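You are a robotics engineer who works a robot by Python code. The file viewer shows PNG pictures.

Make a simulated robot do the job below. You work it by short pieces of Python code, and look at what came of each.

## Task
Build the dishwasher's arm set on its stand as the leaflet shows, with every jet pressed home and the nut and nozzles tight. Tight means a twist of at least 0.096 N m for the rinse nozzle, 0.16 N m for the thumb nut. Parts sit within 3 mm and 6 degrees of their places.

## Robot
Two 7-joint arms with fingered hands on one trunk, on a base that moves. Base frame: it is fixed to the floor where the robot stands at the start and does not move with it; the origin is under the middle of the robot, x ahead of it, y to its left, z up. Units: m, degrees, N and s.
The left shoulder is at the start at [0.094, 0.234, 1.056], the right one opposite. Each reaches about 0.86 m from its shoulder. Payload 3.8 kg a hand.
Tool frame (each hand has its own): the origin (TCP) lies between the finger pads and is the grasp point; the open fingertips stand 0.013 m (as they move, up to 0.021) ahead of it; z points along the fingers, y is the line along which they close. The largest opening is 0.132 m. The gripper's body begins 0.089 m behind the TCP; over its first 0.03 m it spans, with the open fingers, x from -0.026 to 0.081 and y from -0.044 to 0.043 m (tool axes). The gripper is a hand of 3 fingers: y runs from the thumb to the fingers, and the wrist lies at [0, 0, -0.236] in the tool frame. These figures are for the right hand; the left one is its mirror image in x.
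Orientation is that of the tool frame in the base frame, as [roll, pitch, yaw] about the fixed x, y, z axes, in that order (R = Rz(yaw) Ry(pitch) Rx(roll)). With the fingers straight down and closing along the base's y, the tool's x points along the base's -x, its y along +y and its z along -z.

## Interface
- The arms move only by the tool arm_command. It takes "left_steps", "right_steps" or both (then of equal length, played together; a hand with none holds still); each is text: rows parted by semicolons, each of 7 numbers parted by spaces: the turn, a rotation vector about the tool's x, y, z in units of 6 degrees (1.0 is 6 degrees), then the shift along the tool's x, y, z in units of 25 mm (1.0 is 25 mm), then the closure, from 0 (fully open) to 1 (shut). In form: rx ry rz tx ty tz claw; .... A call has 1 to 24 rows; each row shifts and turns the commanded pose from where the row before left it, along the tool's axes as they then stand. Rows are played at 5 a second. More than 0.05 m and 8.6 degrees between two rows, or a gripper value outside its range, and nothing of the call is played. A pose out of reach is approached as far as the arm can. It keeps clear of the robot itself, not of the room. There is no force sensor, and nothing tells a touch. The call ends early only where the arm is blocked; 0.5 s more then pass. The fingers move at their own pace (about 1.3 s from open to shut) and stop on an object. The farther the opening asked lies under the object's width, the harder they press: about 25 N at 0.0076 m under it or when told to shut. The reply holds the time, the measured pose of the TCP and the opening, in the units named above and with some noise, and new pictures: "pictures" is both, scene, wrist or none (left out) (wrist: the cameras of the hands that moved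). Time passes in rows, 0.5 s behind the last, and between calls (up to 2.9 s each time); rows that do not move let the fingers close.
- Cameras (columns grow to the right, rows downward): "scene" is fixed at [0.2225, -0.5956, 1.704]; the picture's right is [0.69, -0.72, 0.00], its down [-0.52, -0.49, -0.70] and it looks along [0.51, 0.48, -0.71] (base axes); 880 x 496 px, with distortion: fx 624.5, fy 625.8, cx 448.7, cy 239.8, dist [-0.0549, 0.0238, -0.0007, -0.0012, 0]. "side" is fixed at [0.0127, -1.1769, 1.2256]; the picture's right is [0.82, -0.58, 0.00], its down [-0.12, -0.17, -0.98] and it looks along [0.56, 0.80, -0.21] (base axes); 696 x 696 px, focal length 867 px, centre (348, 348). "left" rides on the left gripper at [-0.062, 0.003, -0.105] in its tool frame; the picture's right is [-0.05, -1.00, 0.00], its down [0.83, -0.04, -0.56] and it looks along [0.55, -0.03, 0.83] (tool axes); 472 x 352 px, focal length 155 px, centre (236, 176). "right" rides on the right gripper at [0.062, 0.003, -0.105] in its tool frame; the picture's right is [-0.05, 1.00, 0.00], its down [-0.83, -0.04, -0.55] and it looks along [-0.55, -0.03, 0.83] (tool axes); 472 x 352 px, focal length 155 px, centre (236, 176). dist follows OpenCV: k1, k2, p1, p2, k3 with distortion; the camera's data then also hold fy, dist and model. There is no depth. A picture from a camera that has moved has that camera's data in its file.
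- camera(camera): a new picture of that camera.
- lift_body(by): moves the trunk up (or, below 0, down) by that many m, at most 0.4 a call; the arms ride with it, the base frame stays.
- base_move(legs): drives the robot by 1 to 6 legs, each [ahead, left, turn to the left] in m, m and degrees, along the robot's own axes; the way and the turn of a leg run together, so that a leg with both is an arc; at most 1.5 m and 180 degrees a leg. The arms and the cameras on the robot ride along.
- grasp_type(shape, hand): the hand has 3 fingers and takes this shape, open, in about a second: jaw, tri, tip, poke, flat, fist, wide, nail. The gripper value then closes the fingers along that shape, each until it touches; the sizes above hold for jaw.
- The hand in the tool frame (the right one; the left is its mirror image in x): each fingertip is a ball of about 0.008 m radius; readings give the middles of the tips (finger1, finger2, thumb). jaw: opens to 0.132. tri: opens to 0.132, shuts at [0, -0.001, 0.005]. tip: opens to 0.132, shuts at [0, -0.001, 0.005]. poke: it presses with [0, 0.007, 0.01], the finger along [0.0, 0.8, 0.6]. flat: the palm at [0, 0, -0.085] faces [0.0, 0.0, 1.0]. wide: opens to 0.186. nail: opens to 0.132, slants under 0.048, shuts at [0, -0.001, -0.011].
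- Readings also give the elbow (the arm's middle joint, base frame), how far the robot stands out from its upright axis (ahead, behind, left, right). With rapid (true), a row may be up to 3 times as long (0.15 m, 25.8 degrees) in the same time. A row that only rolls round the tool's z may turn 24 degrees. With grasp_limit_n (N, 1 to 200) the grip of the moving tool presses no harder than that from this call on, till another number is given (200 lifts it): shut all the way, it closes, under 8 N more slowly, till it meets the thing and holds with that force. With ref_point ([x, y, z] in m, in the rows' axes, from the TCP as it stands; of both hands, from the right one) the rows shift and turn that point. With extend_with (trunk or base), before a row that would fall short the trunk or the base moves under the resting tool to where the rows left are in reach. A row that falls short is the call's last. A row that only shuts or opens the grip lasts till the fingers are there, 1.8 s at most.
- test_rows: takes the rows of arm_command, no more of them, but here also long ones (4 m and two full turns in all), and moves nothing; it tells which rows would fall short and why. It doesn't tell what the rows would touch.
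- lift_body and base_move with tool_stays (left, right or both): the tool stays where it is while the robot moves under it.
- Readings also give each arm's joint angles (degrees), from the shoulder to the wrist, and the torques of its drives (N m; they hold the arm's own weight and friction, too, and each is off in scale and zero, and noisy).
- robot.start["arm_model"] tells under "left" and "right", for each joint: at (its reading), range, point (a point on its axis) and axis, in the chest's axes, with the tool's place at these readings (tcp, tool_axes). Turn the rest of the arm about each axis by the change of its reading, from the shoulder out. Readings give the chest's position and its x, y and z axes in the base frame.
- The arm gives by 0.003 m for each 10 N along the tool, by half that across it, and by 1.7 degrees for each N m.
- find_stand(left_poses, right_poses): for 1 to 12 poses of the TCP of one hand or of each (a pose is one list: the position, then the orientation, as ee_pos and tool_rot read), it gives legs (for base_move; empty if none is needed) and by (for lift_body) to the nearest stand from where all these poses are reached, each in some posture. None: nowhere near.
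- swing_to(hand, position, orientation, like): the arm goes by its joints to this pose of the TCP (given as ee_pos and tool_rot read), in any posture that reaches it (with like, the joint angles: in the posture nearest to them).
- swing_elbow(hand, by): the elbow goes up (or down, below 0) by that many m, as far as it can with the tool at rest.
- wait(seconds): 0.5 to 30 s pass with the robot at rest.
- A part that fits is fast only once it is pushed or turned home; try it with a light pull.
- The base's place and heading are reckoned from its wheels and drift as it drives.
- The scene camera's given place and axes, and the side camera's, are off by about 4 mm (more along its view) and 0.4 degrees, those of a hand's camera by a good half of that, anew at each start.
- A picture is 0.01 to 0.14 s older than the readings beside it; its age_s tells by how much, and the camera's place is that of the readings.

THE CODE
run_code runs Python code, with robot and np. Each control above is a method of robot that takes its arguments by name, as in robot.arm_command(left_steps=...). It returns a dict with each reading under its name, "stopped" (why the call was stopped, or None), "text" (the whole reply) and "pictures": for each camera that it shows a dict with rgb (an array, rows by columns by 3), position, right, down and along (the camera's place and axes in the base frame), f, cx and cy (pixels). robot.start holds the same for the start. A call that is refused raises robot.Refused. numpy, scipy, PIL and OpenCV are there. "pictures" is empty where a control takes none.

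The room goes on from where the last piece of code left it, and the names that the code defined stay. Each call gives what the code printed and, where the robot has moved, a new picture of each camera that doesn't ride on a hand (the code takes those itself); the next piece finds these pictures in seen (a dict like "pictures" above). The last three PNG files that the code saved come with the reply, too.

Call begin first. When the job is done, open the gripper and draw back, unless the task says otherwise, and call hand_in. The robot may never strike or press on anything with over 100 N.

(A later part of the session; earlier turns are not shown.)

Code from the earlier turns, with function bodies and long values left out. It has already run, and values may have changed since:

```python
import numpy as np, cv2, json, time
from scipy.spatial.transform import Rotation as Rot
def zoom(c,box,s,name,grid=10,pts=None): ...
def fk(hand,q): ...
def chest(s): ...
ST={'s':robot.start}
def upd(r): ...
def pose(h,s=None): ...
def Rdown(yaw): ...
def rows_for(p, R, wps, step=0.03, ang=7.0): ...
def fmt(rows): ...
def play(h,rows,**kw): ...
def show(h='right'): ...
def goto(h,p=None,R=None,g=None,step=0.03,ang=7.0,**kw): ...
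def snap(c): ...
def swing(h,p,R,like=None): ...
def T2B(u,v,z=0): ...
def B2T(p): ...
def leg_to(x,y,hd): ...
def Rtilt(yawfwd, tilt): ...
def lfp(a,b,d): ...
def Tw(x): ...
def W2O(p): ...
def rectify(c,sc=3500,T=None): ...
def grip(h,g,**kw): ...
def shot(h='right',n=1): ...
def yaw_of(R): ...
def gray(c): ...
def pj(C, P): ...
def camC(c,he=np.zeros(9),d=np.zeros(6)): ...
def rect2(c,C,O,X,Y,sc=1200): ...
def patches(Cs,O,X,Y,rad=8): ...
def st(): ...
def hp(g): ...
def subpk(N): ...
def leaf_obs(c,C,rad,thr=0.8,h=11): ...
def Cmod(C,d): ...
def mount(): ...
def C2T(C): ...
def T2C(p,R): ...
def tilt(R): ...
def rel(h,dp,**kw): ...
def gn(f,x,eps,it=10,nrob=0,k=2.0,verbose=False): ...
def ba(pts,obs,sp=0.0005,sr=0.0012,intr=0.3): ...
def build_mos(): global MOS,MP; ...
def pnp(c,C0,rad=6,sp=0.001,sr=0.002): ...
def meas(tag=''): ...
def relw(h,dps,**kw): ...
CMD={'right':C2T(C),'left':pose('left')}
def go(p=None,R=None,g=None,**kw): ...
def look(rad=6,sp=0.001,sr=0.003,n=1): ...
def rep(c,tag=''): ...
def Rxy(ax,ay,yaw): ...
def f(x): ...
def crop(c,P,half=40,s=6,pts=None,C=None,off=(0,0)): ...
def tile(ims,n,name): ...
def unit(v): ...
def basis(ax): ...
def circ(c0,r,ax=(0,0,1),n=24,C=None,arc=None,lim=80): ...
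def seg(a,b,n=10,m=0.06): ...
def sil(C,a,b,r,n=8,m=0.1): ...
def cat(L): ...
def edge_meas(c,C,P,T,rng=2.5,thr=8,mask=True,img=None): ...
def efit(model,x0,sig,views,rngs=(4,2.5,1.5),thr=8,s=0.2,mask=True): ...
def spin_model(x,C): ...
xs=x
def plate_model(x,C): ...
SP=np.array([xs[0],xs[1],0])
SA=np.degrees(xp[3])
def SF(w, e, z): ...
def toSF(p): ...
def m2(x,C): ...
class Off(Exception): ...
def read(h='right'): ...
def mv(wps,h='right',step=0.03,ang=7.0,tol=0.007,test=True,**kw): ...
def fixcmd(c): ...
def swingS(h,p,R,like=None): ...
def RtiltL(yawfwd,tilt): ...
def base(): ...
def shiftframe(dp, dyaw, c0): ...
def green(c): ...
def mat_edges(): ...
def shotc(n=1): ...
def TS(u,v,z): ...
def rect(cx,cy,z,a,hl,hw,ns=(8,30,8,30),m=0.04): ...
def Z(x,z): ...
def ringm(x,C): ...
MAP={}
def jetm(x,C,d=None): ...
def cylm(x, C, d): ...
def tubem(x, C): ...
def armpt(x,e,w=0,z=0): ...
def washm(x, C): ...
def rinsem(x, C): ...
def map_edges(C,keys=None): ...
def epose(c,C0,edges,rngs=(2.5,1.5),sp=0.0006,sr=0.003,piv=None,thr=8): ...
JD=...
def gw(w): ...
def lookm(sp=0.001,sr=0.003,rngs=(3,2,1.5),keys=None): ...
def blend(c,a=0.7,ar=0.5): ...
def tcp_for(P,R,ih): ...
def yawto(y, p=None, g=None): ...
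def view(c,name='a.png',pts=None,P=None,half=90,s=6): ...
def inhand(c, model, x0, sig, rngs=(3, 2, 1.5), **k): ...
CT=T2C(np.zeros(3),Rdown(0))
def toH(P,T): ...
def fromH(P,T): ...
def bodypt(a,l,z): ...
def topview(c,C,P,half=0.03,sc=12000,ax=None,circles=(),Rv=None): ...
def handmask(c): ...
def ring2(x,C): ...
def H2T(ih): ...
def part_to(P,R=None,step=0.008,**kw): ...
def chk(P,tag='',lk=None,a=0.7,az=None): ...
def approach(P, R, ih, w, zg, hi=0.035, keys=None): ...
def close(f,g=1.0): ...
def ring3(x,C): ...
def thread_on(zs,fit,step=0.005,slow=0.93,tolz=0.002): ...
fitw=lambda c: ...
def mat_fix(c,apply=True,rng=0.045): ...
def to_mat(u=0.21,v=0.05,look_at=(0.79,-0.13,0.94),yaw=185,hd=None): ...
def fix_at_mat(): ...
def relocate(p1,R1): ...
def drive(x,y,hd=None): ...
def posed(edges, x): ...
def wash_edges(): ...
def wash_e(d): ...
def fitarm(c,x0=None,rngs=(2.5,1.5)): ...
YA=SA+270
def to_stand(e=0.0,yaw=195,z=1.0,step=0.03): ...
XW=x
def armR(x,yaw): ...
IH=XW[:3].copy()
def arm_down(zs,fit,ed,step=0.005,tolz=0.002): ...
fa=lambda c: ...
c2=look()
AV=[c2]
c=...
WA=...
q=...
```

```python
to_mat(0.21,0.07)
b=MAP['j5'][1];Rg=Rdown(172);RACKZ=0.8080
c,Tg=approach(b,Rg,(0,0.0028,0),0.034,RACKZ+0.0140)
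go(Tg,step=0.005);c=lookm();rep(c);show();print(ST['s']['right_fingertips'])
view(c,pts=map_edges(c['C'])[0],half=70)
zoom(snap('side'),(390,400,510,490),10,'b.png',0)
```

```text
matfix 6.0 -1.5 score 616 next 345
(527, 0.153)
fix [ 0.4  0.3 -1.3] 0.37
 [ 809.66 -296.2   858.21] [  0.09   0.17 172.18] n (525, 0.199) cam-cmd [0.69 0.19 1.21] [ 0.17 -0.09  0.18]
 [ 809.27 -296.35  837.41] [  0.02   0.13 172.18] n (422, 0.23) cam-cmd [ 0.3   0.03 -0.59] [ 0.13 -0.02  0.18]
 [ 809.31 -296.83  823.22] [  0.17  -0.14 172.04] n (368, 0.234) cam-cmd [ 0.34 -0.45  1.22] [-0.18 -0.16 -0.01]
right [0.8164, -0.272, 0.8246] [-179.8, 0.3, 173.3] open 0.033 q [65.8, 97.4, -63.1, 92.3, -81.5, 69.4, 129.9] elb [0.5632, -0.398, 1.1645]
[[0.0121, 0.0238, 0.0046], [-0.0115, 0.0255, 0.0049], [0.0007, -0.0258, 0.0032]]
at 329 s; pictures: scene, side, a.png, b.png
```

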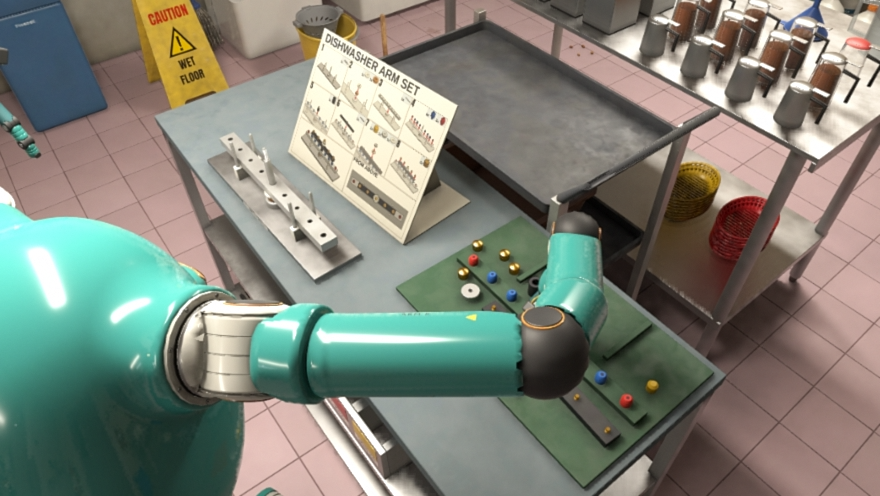

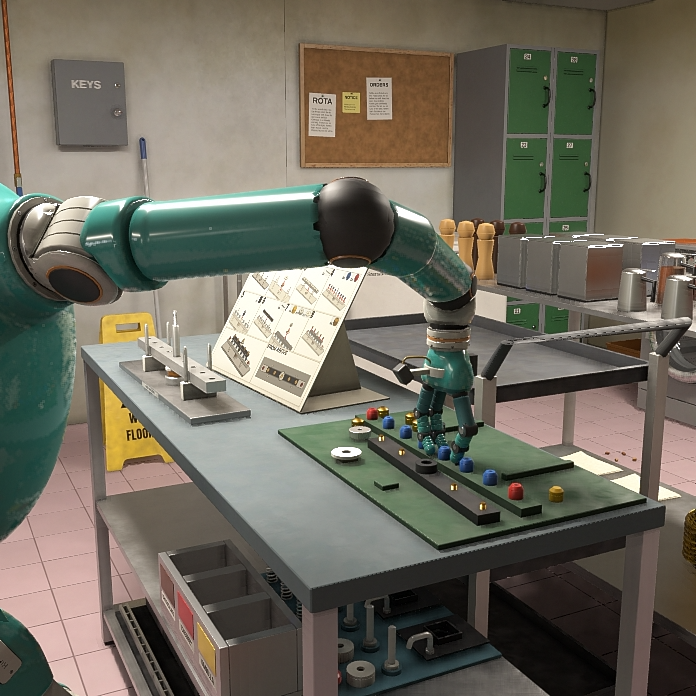

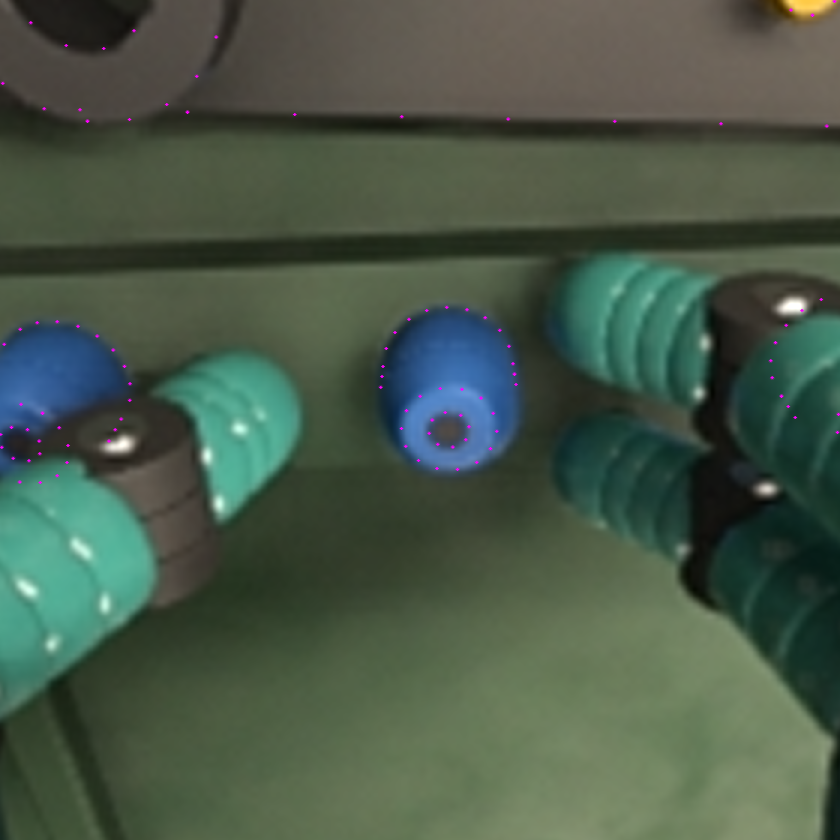

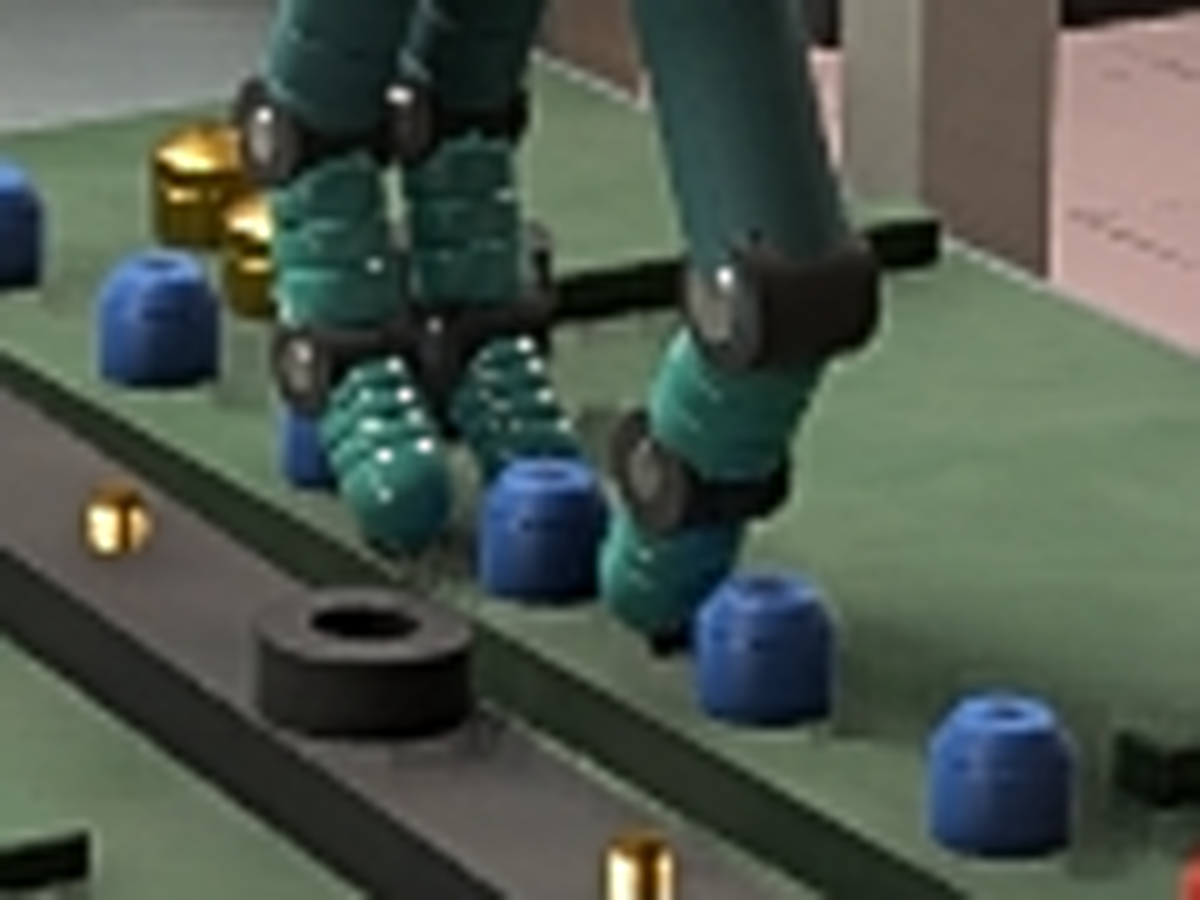

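```python
go(CMD['right'][0]-[0,0,0.0008]);c=lookm();rep(c)
oth=[k for k in MAP if k!='j5']
close(15);c=lookm(keys=oth);rep(c)
def jet3(x,C,d=None):
    d=JD if d is None else d;ax=unit([x[3],x[4],1]);b=x[:3]
    return cat([circ(b,d[0],ax,n=18,C=C,arc='near',lim=70),sil(C,b,b+ax*d[1],d[0],4,0.2),circ(b+ax*d[3],d[2],ax,n=28),circ(b+ax*d[3],d[4],ax,n=16)])
h0=toH(b[:3],c['T']);print(h0*1000)
x,sd,q=inhand(c,jet3,np.r_[h0,0,0],[.003,.003,.0003,.1,.1]);print(x*1000,sd*1000,q)
a1=crop(c,(0,0,-0.004),30,12,jet3(x,CT)[0],C=CT)
go(CMD['right'][0]+[0,0,0.006],step=0.003);c=lookm(keys=oth);rep(c)
go(CMD['right'][0]+[0,0,0.03],step=0.005);c=lookm(keys=oth);rep(c)
x,sd,q=inhand(c,jet3,x,[.003,.003,.0003,.1,.1]);print(x*1000,q,ST['s']['right_opening'],ST['s']['right_fingertips']);IH=x[:3];XW=x
tile([a1,crop(c,(0,0,-0.004),30,12,jet3(x,CT)[0],C=CT)],2,'a.png')
zoom(snap('side'),(400,390,490,470),12,'b.png',10)
```

```text
[ 809.39 -296.65  823.01] [ -0.08  -0.13 172.03] n (361, 0.245) cam-cmd [ 0.42 -0.27  1.81] [-0.17  0.08 -0.03]
closed 0.0113 [[0.012, 0.0131, 0.0049], [-0.0121, 0.0117, 0.0051], [0.0003, -0.0135, 0.0026]]
 [ 809.67 -296.46  822.45] [  0.23  -0.14 172.02] n (369, 0.258) cam-cmd [ 0.7  -0.07  1.25] [-0.18 -0.22 -0.04]
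[  0.7622  -2.8    -14.379 ]
[  0.1537  -2.8937 -14.0512  -2.0968 -32.4225] [0.171  0.1581 0.2538 7.6529 9.4913] (48, 0.09)
 [ 808.8  -295.99  827.2 ] [  0.17  -0.2  172.08] n (378, 0.227) cam-cmd [-0.17  0.4  -0.  ] [-0.24 -0.17  0.03]
 [ 809.05 -296.08  857.48] [  0.14  -0.15 172.07] n (502, 0.192) cam-cmd [0.08 0.31 0.28] [-0.19 -0.13  0.02]
[  0.6038  -3.4091 -13.8357 -14.8783  -5.0337] (49, 0.155) 0.0113 [[0.012, 0.0131, 0.0049], [-0.0121, 0.0117, 0.0051], [0.0003, -0.0135, 0.0026]]
at 334 s; pictures: scene, side, a.png, b.png
```

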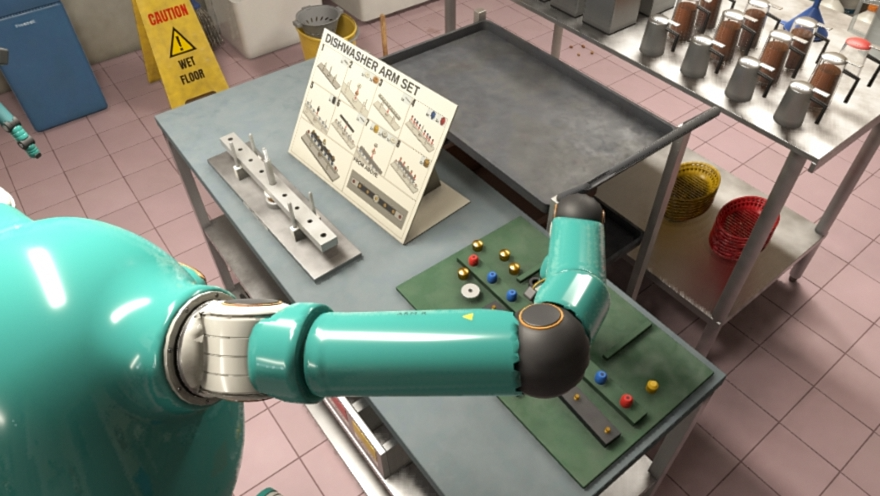

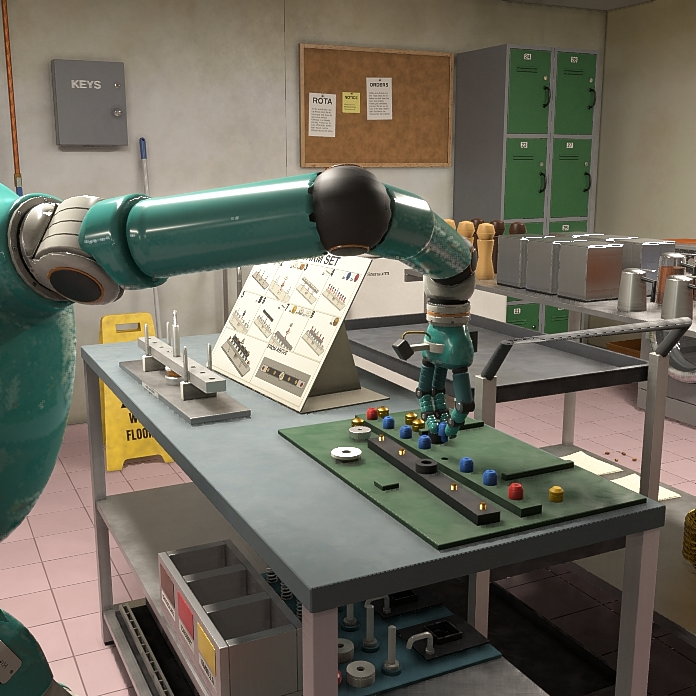

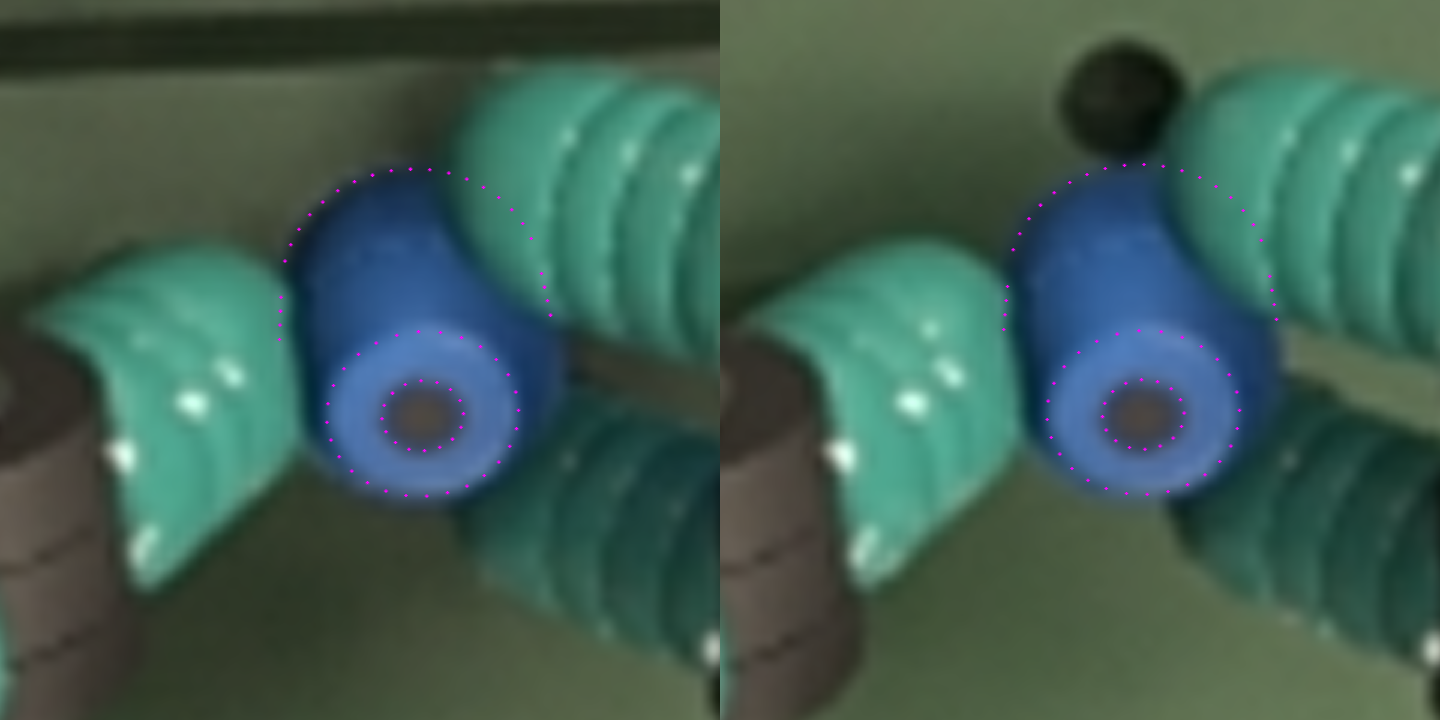

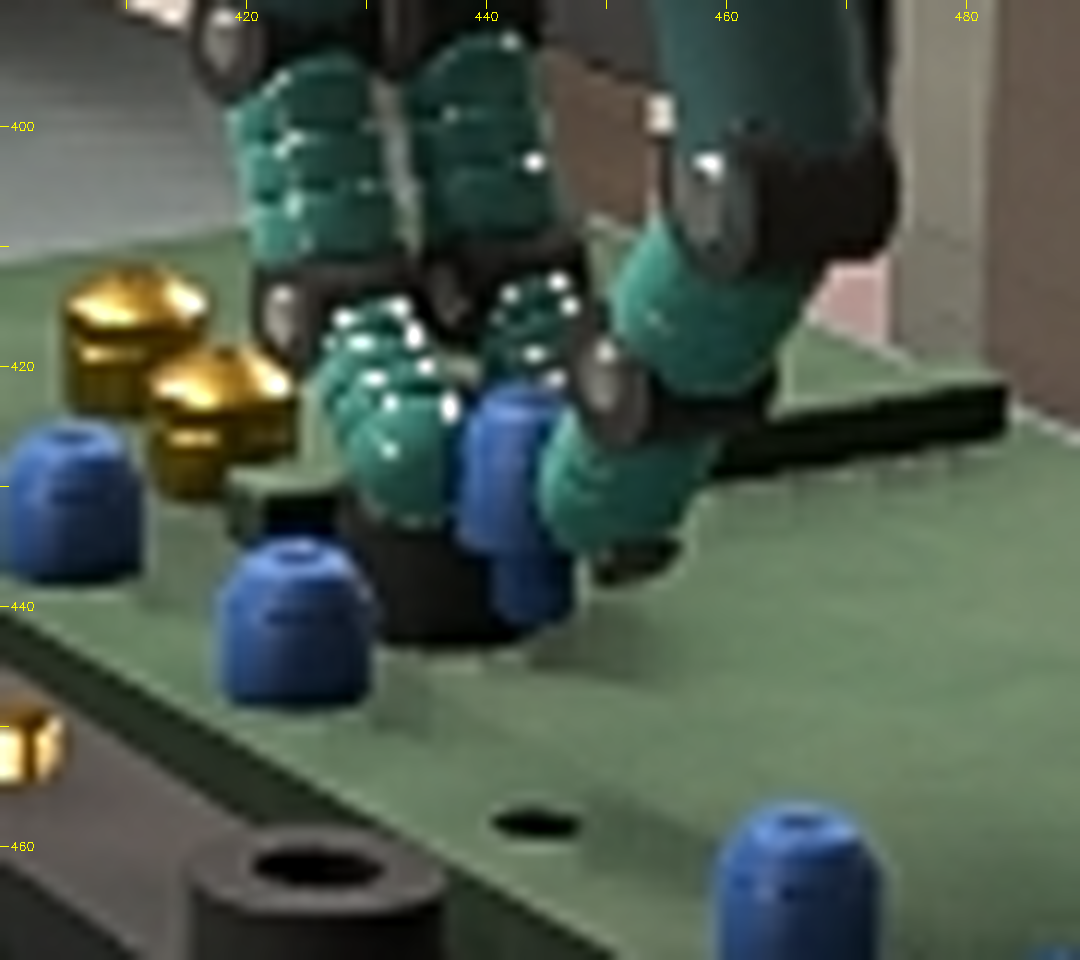

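```python
del MAP['j5']
FILLED=set()
def arm_holes(x,keys=None):
    return cat([circ(armpt(x,0.05*i),0.0058 if abs(i)==4 else 0.00475,n=24) for i in range(-4,5) if i and i not in FILLED]+[rect(*x[:4],0.2204,0.01815,ns=(5,50,5,50))[0]])
def refit_arm(cs,sig=(.0005,.0005,.0001,.004)):
    x,sd,q=efit(lambda x,C:arm_holes(x),WA[:4],sig,cs,(2,1.5));print('arm',(toSF(x[:3])*1000).round(2),round(np.degrees(x[3])-SA,3),q);return x
def jet_tip(x,L=0.010): return x[:3]-unit([x[3],x[4],1])*L
YJ=250
c=to_stand(0,YJ)
Rg=Rdown(YJ);H=armpt(WA,-0.05);cs=[]
for z in(0.965,0.91,0.895):
    part_to(Z(H,z),step=0.02);c=chk(Z(H,z),z,a=0.7);cs.append(c)
    x,sd,q=inhand(c,jet3,XW,[.002,.002,.0002,.05,.05],(2,1.5));print('  ih',x*1000,jet_tip(x)*1000,q)
xa=refit_arm(cs[1:]);print((armpt(xa,-0.05)-H)*1000)
tile([crop(c,(0,0,-0.008),35,10,jet3(x,CT)[0],C=CT),crop(c,H,70,5,arm_holes(xa)[0])],2,'a.png')
zoom(snap('side'),(140,300,230,400),10,'b.png',10)
```

```text
n 61
fix [2.6 0.  0.6] -0.57
0.965 part err [ 0.57 -0.26 -0.13] tilt [-0.07 -0.34] n 48 open 0.0104 tq [10.36, 5.27, 4.86, -1.3, -0.13, 0.08, -0.07]
  ih [  0.0618  -2.9215 -13.9033   8.8048  10.5902] [ -0.0263  -3.0274 -23.9024] (51, 0.127)
0.91 part err [-0.59  0.09  0.3 ] tilt [-0.01 -0.39] n 35 open 0.0099 tq [9.87, 5.76, 4.94, -1.23, 0.01, 0.07, -0.14]
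  ih [  0.016   -2.8597 -13.9023  10.3375   8.65  ] [ -0.0874  -2.9462 -23.9014] (52, 0.152)
0.895 part err [-0.29  0.11  0.05] tilt [-0.03 -0.39] n 32 open 0.0099 tq [9.81, 5.61, 4.84, -0.8, -0.07, 0.04, -0.13]
  ih [  0.0483  -2.852  -13.8861   8.7007   8.8765] [ -0.0387  -2.9408 -23.8853] (51, 0.139)
arm [  0.28   0.23 856.34] -0.113 (448, 0.24)
[-0.1359 -0.4546  0.1362]
at 345 s; pictures: scene, side, a.png, b.png
```

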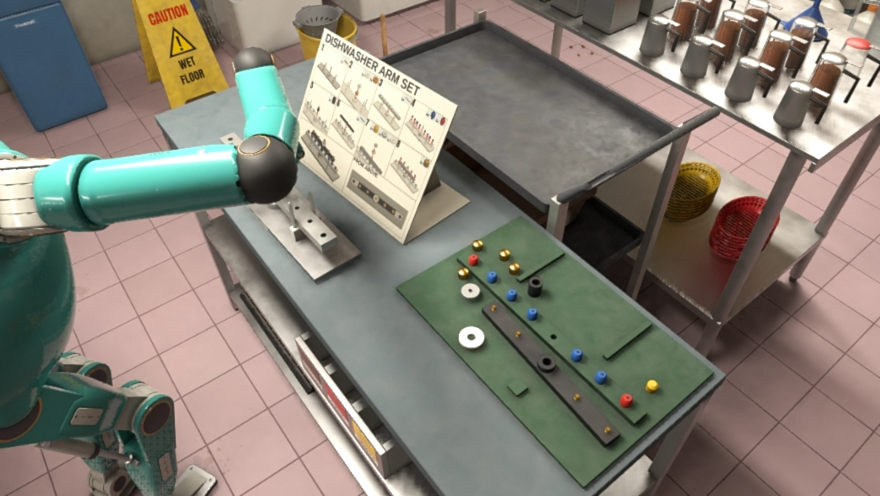

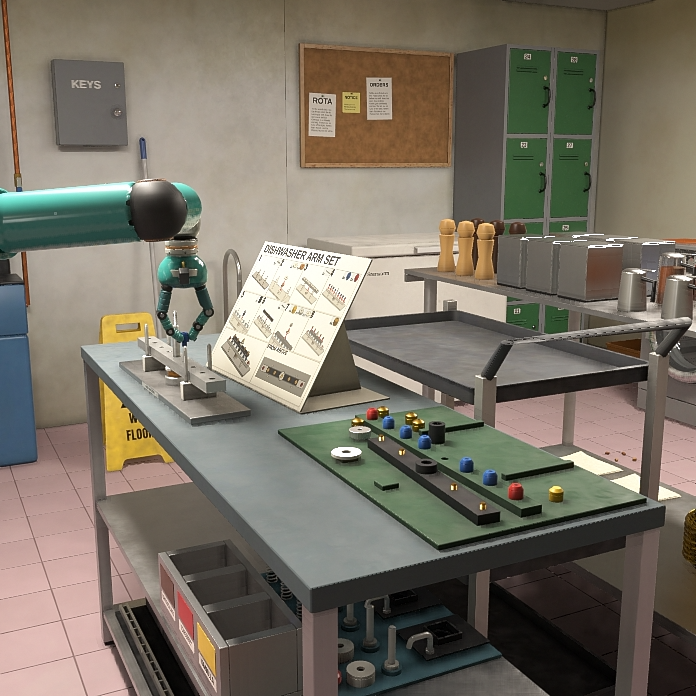

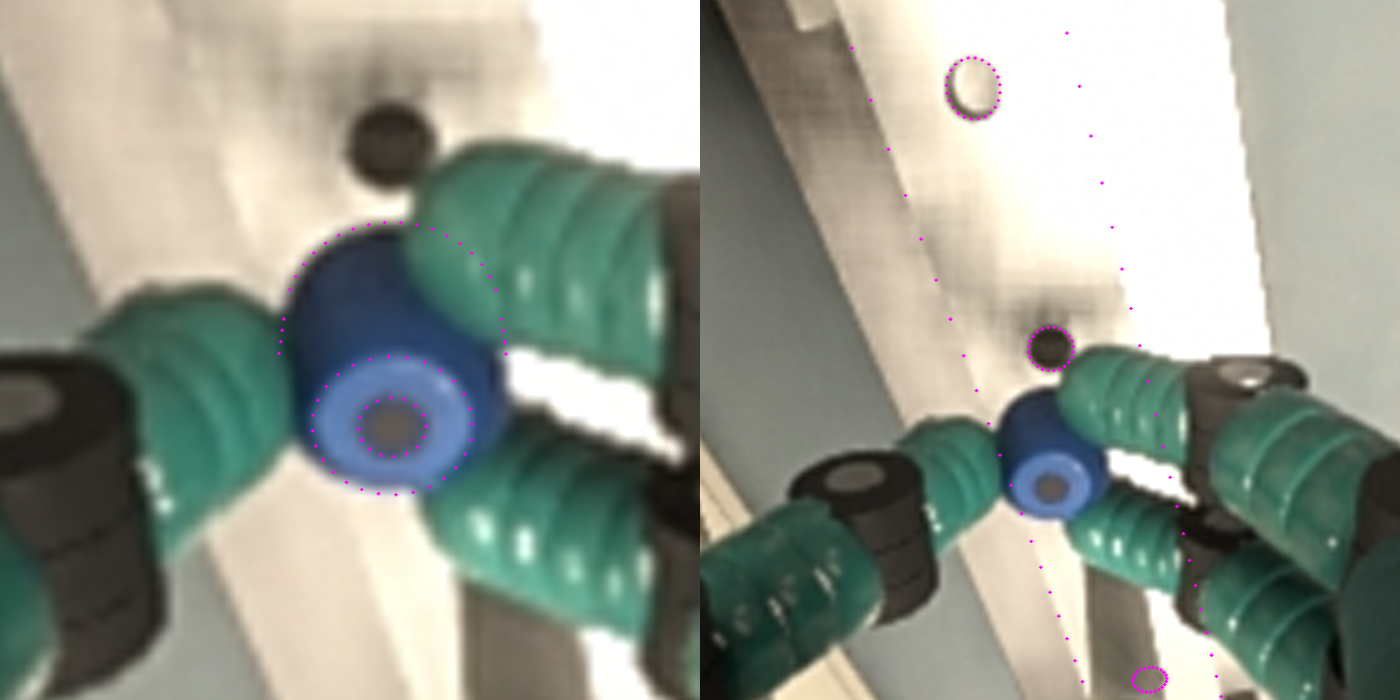

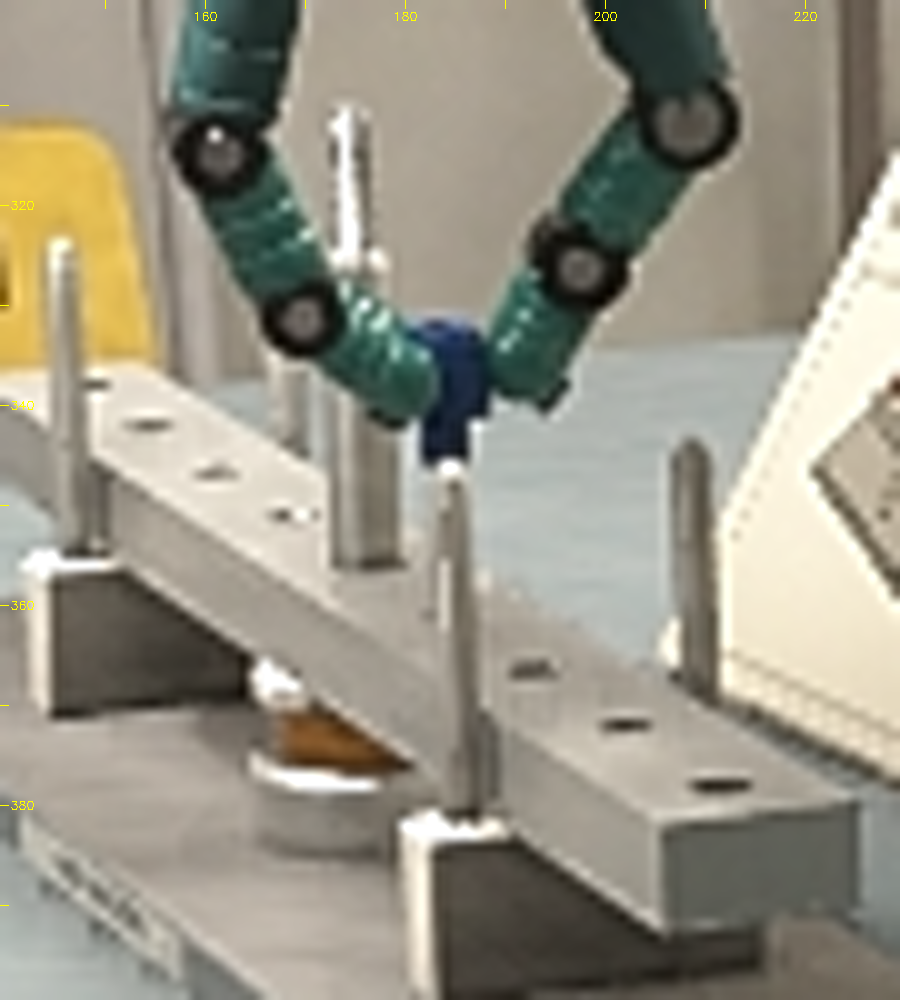

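```python
XW=x;IH=Z(jet_tip(x),x[2]);H=armpt(xa,-0.05);AZ=0.8562
def jet_down(H,hs,lagmax=0.0075,step=0.003):
    ims=[]
    for h in hs:
        P=Z(H,AZ+h);part_to(P,step=step,tol=0.015);c=chk(P,h,a=0.4 if h>0.0105 else 0.0,az=0.4 if h>0.0105 else 0)
        x,sd,q=inhand(c,jet3,XW,[.002,.002,.001,.05,.05],(2.5,1.5))
        top=x[:3]+unit([x[3],x[4],1])*JD[3];C=c['C'];o=C[0];v=fromH(top,c['T'])-o;vh=np.hypot(*v[:2]);t=((H-o)[:2]@v[:2])/vh**2
        print('   ih',(x*1000).round(1),'gap by top %.2f'%((o[2]+t*v[2]-JD[3]-AZ)*1000))
        ims.append(crop(c,(0,0,-0.008),35,6,jet3(XW,CT)[0],C=CT))
        if fromH(IH,c['T'])[2]-P[2]>lagmax or np.hypot(x[3]-XW[3],x[4]-XW[4])>0.12: print('LIMIT');break
    tile(ims,4,'a.png');return c
c=jet_down(H,(0.022,0.016,0.012,0.009,0.006,0.003,0.0))
zoom(snap('side'),(140,300,230,400),10,'b.png',10)
```

```text
0.022 part err [ 0.48 -0.26 -0.04] tilt [ 0.03 -0.35] n 24 open 0.0099 tq [9.72, 5.78, 4.88, -0.95, -0.09, 0.05, -0.13]
   ih [ -0.1  -2.8 -14.2   5.1   8.9] gap by top 21.60
0.016 part err [ 0.41 -0.4  -0.37] tilt [ 0.05 -0.37] n 23 open 0.0099 tq [9.64, 5.69, 4.74, -1.01, -0.11, 0.01, -0.14]
   ih [  0.   -2.8 -14.2   1.7   3.9] gap by top 15.04
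0.012 part err [ 0.37 -0.49 -0.52] tilt [-0.   -0.38] n 20 open 0.0099 tq [9.9, 5.86, 4.86, -0.73, -0.05, 0.03, -0.09]
   ih [ -0.8  -2.5 -14.7  29.3  -9.4] gap by top 10.75
0.009 part err [ 0.34 -0.46  0.22] tilt [ 0.06 -0.34] n 19 open 0.0099 tq [9.8, 5.86, 4.83, -0.87, -0.06, 0.05, -0.09]
   ih [ -0.8  -2.5 -14.8  28.2  -9.2] gap by top 8.49
0.006 part err [ 0.35 -0.22  0.26] tilt [ 0.03 -0.31] n 18 open 0.0099 tq [9.7, 5.97, 4.78, -0.94, -0.09, 0.11, -0.09]
   ih [ -0.7  -2.8 -14.6  26.4   9.6] gap by top 5.90
0.003 part err [ 0.35 -0.2   0.21] tilt [ 0.04 -0.34] n 16 open 0.0099 tq [9.76, 5.94, 4.79, -0.85, -0.11, 0.09, -0.11]
   ih [ -0.6  -2.9 -14.5  22.1   9.9] gap by top 2.89
0.0 part err [ 0.35 -0.15  0.42] tilt [ 0.05 -0.37] n 16 open 0.0099 tq [9.58, 5.96, 4.62, -0.83, -0.08, 0.08, -0.08]
   ih [ -0.1  -3.  -14.2   5.6  15.9] gap by top 0.15
at 350 s; pictures: scene, side, a.png, b.png
```

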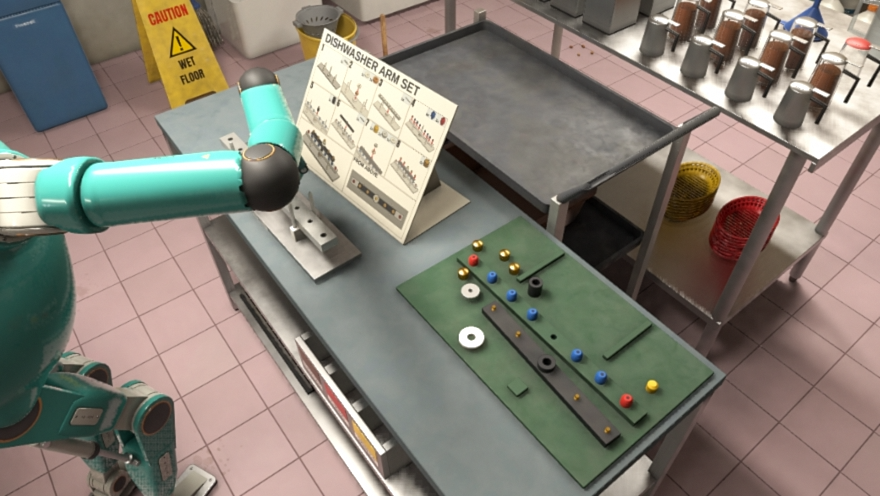

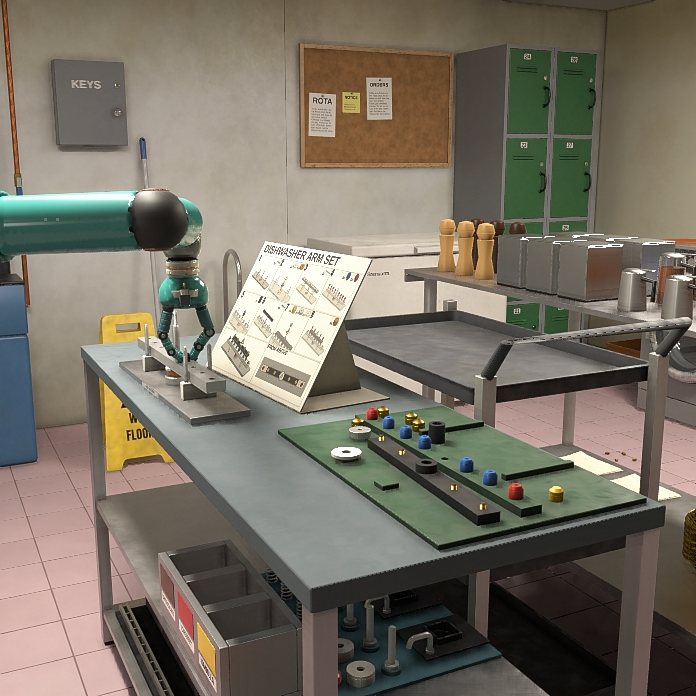

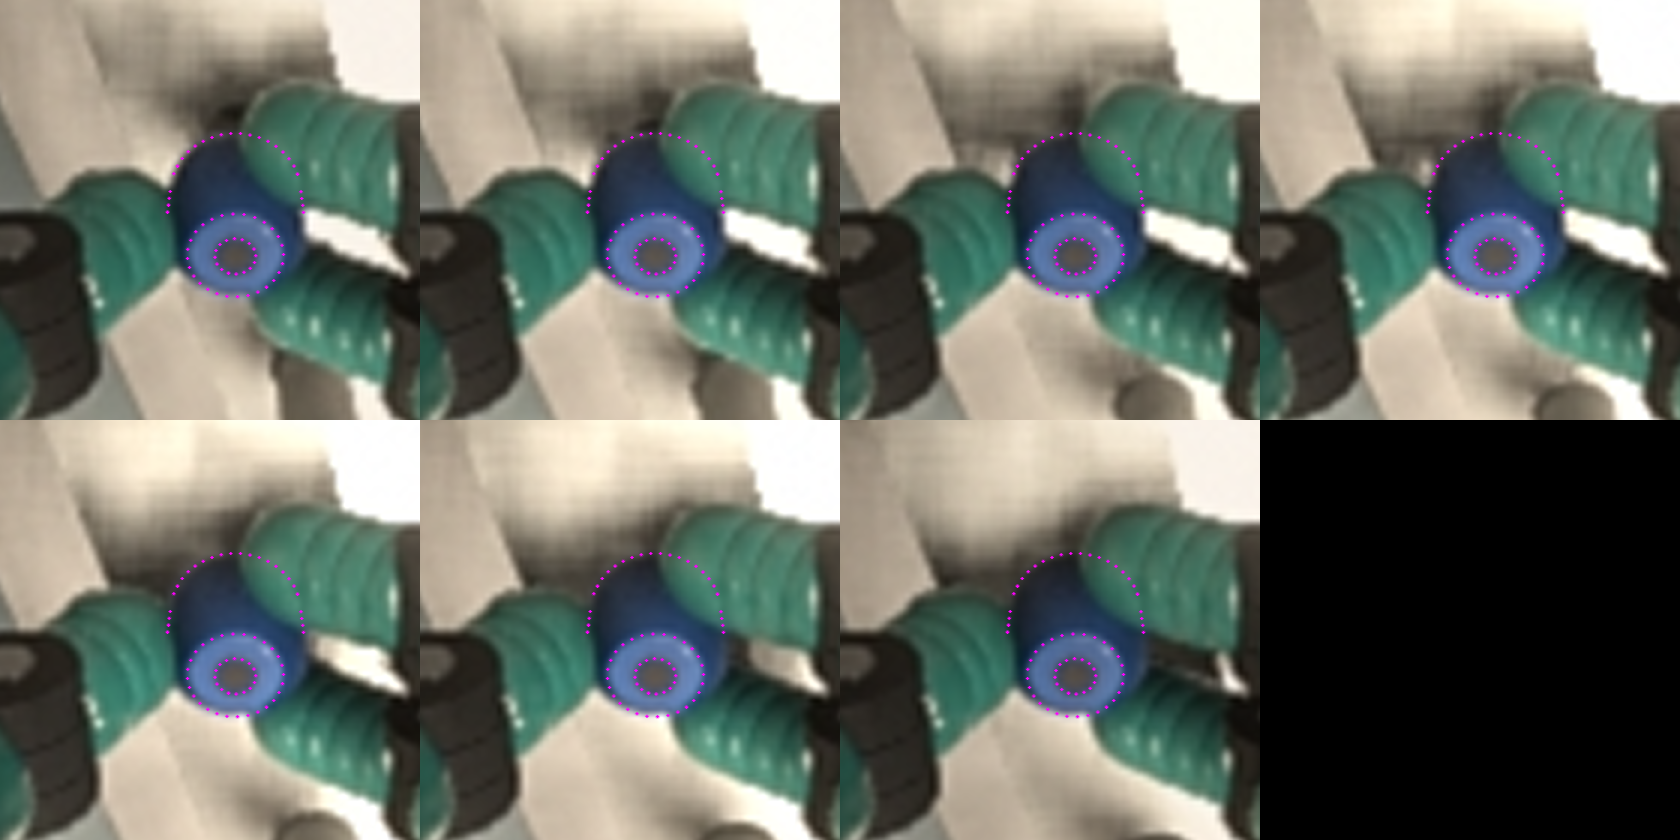

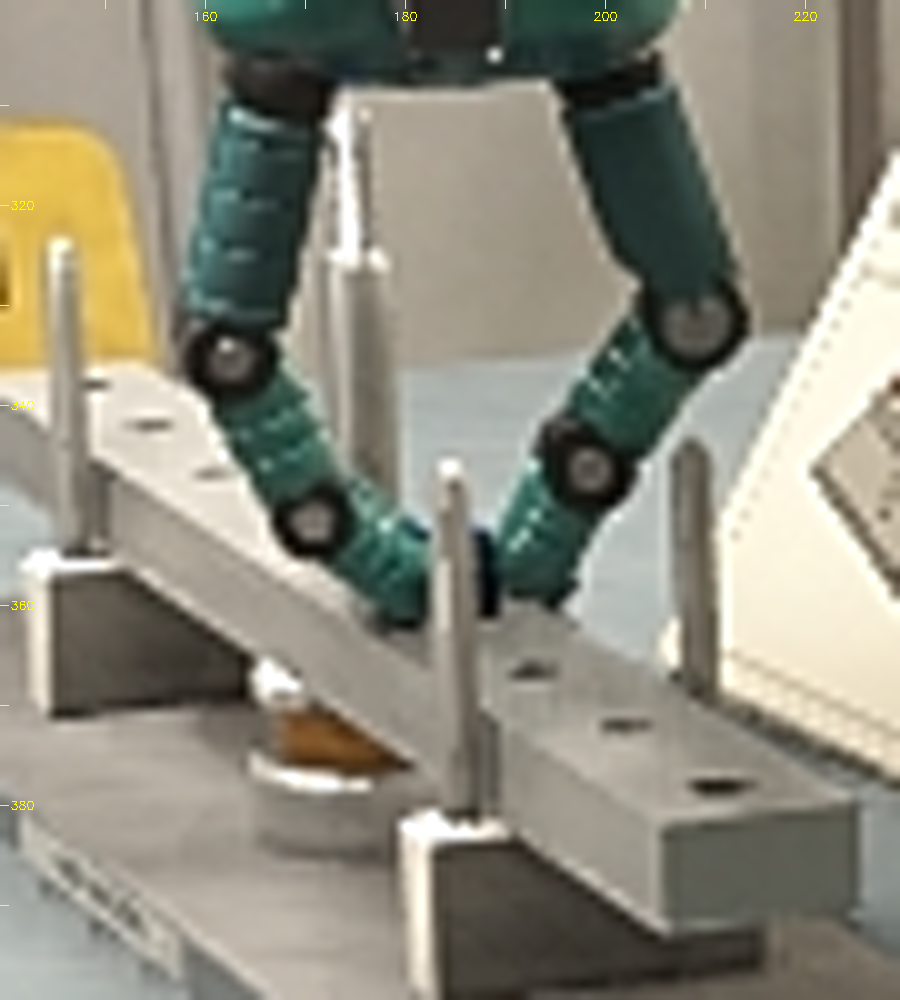

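```python
def Jf(h='right'):
    s=ST['s'];cp,cR=chest(s);p,R,ax,pt=fk(h,s[h+'_joint angles']);return np.array([cR@np.cross(ax[i],p-pt[i]) for i in range(7)])
tq0=np.array(ST['s']['right_joint torques']);print(Jf()[:,2])
c=jet_down(H,(-0.001,-0.002,-0.003,-0.004))
zoom(snap('side'),(140,300,230,400),10,'b.png',10)
```

```text
[ 0.3677  0.1659  0.3125 -0.0077 -0.0006  0.0012 -0.    ]
-0.001 part err [ 0.47 -0.2   1.3 ] tilt [ 0.11 -0.36] n 16 open 0.0099 tq [8.69, 5.49, 4.31, -0.96, -0.16, -0.02, -0.13]
   ih [ -0.1  -3.  -14.3   5.6  17.3] gap by top 0.02
-0.002 part err [ 0.58 -0.24  2.22] tilt [ 0.17 -0.37] n 16 open 0.0099 tq [7.75, 5.1, 3.9, -0.65, -0.16, -0.11, -0.08]
   ih [ -0.2  -3.  -14.3   7.7  11.8] gap by top -0.06
-0.003 part err [ 0.74 -0.24  3.04] tilt [ 0.28 -0.39] n 16 open 0.0099 tq [7.07, 4.82, 3.44, -0.71, -0.17, -0.17, -0.08]
   ih [ -0.2  -3.  -14.5   3.   12.5] gap by top -0.16
-0.004 part err [0. 0. 0.] tilt [-0.  0.] n 0 open 0.0103 tq [6.25, 4.47, 3.0, -0.94, -0.23, -0.28, -0.11]
   ih [ -0.1  -3.1 -14.2   3.8   9.9] gap by top -4.33
at 351 s; pictures: scene, side, a.png, b.png
```

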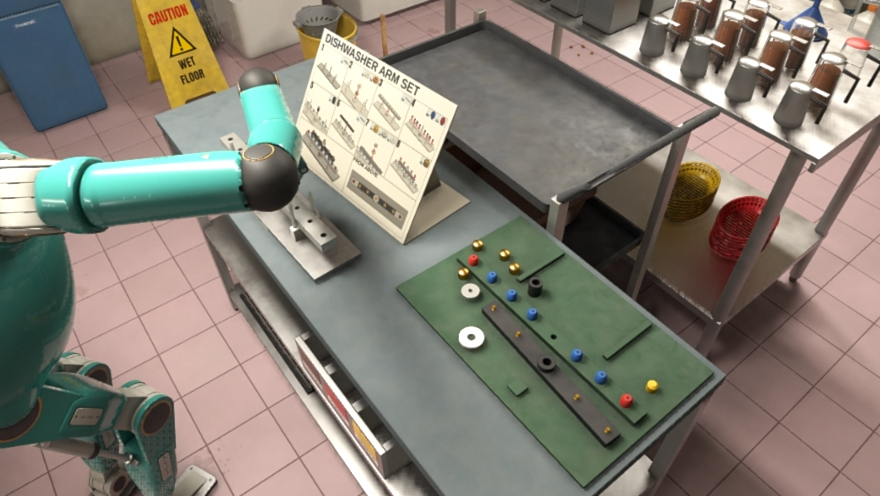

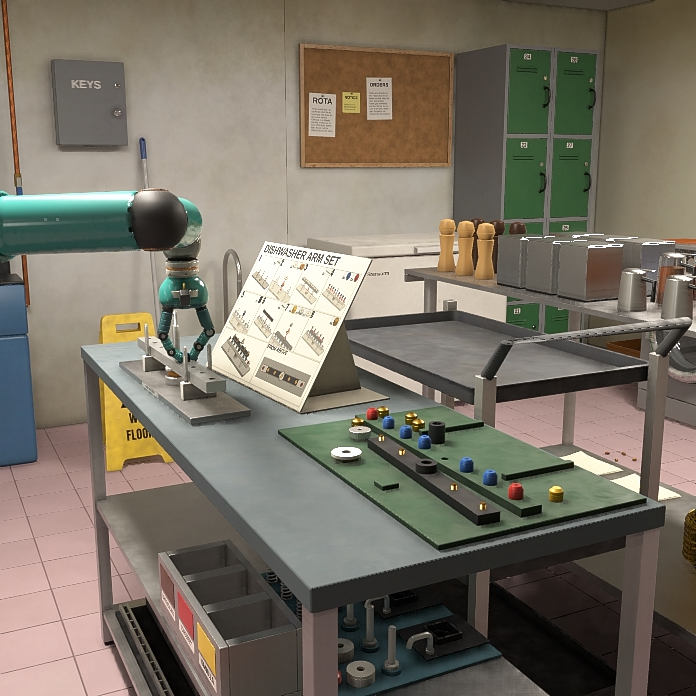

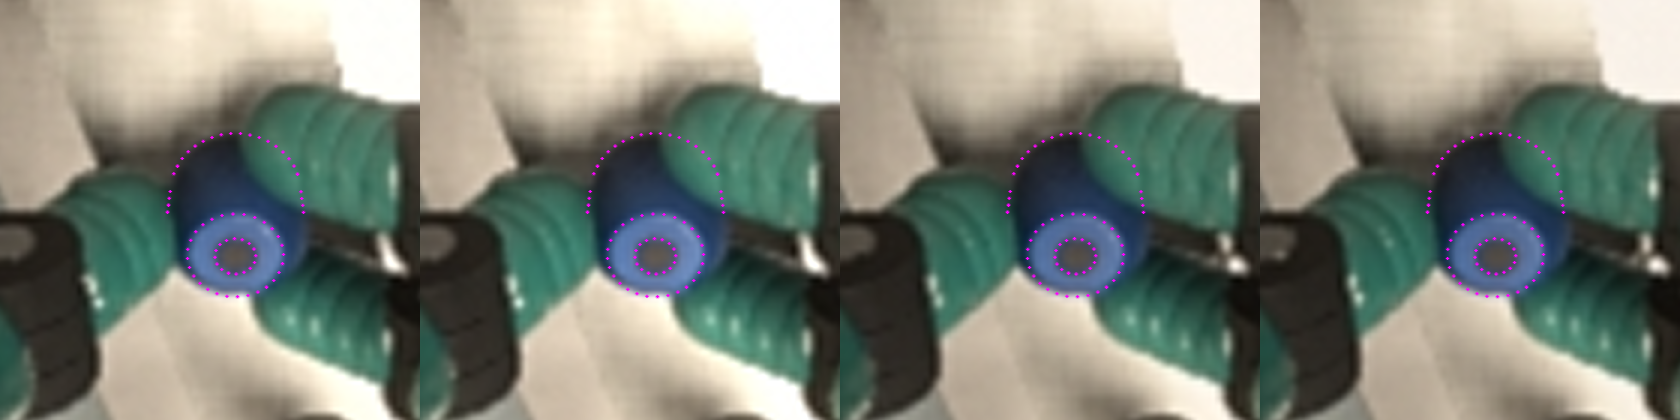

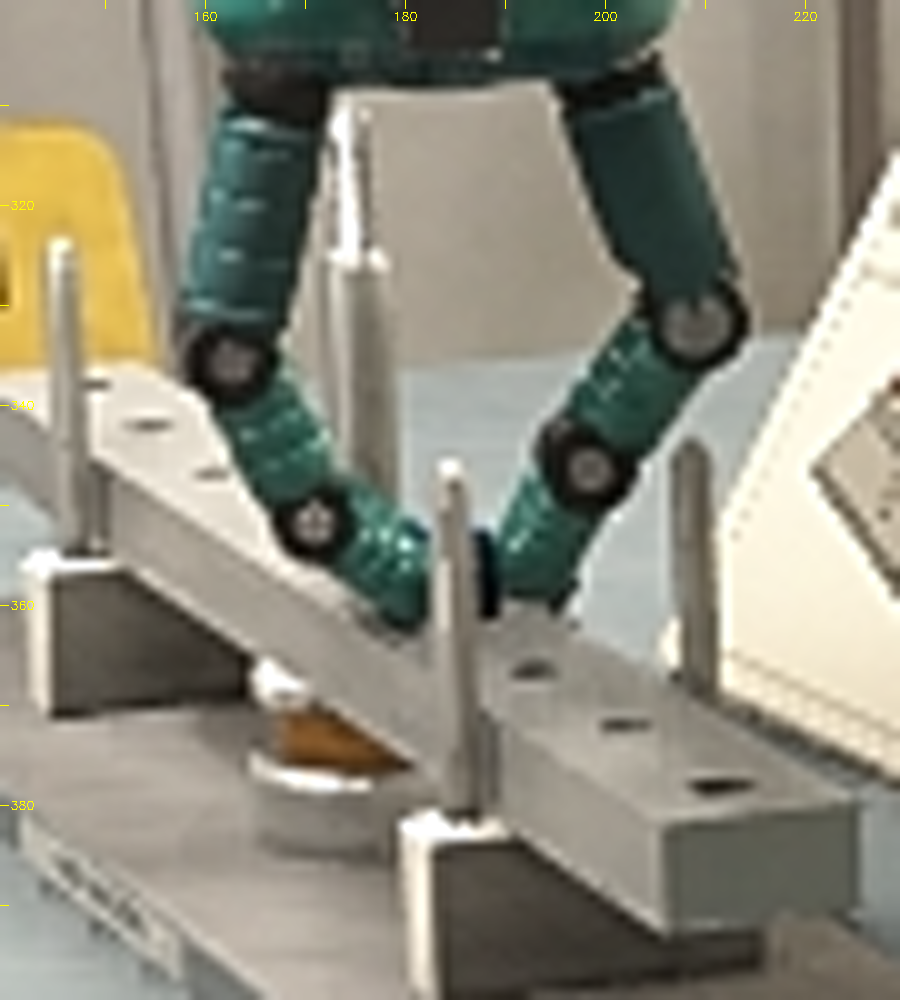

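```python
def lookc(prev=None,sp=0.002):
    c=shot();p,R=CMD['right']
    C,n,e=pnp(c,T2C(p,R) if prev is None else prev['C'],12,sp,0.005);c['C']=C;c['n']=n;c['cmd']=CMD['right'];c['T']=C2T(C);return c
def arm6(x,C=None): return posed(arm_holes([0,0,0,0]),x)
def armfit(c,x0=None):
    x0=np.r_[xa[:3],0,0,xa[3]] if x0 is None else x0
    return efit(arm6,x0,[.0004,.0004,.003,.02,.002,.003],[c],(3,2,1.5))
ims=[]
for h in(0.0,0.0015,0.003,0.0045):
    P=Z(H,AZ+h);part_to(P,step=0.002,tol=0.015);c=lookc();x,sd,q=armfit(c)
    print(h,'part',((fromH(IH,c['T'])-Z(H,AZ))*1000).round(2),'arm z %.2f pitch %.2f'%((x[2]-AZ)*1000,np.degrees(x[3])),q,ST['s']['right_joint torques'])
    ims.append(crop(c,(0,0,-0.008),70,3,C=CT,off=(0,-30)));ims.append(zoom(snap('side'),(150,330,234,414),5,None,0))
tile(ims[::2]+ims[1::2],4,'a.png')
```

```text
0.0 part [ 0.42 -0.17  0.54] arm z 0.04 pitch 0.14 (165, 0.21) [9.19, 5.99, 4.63, -1.09, 0.11, 0.08, -0.19]
0.0015 part [ 0.34 -0.11  1.23] arm z -0.33 pitch 0.13 (164, 0.172) [10.52, 6.54, 4.95, -0.73, 0.07, 0.16, -0.16]
0.003 part [ 0.3  -0.06  2.99] arm z -0.26 pitch 0.08 (170, 0.171) [10.5, 6.44, 4.97, -0.78, 0.04, 0.13, -0.15]
0.0045 part [ 0.32 -0.07  4.48] arm z -0.46 pitch 0.14 (174, 0.181) [10.5, 6.46, 4.94, -0.72, 0.04, 0.13, -0.15]
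at 354 s; pictures: scene, side, a.png
```

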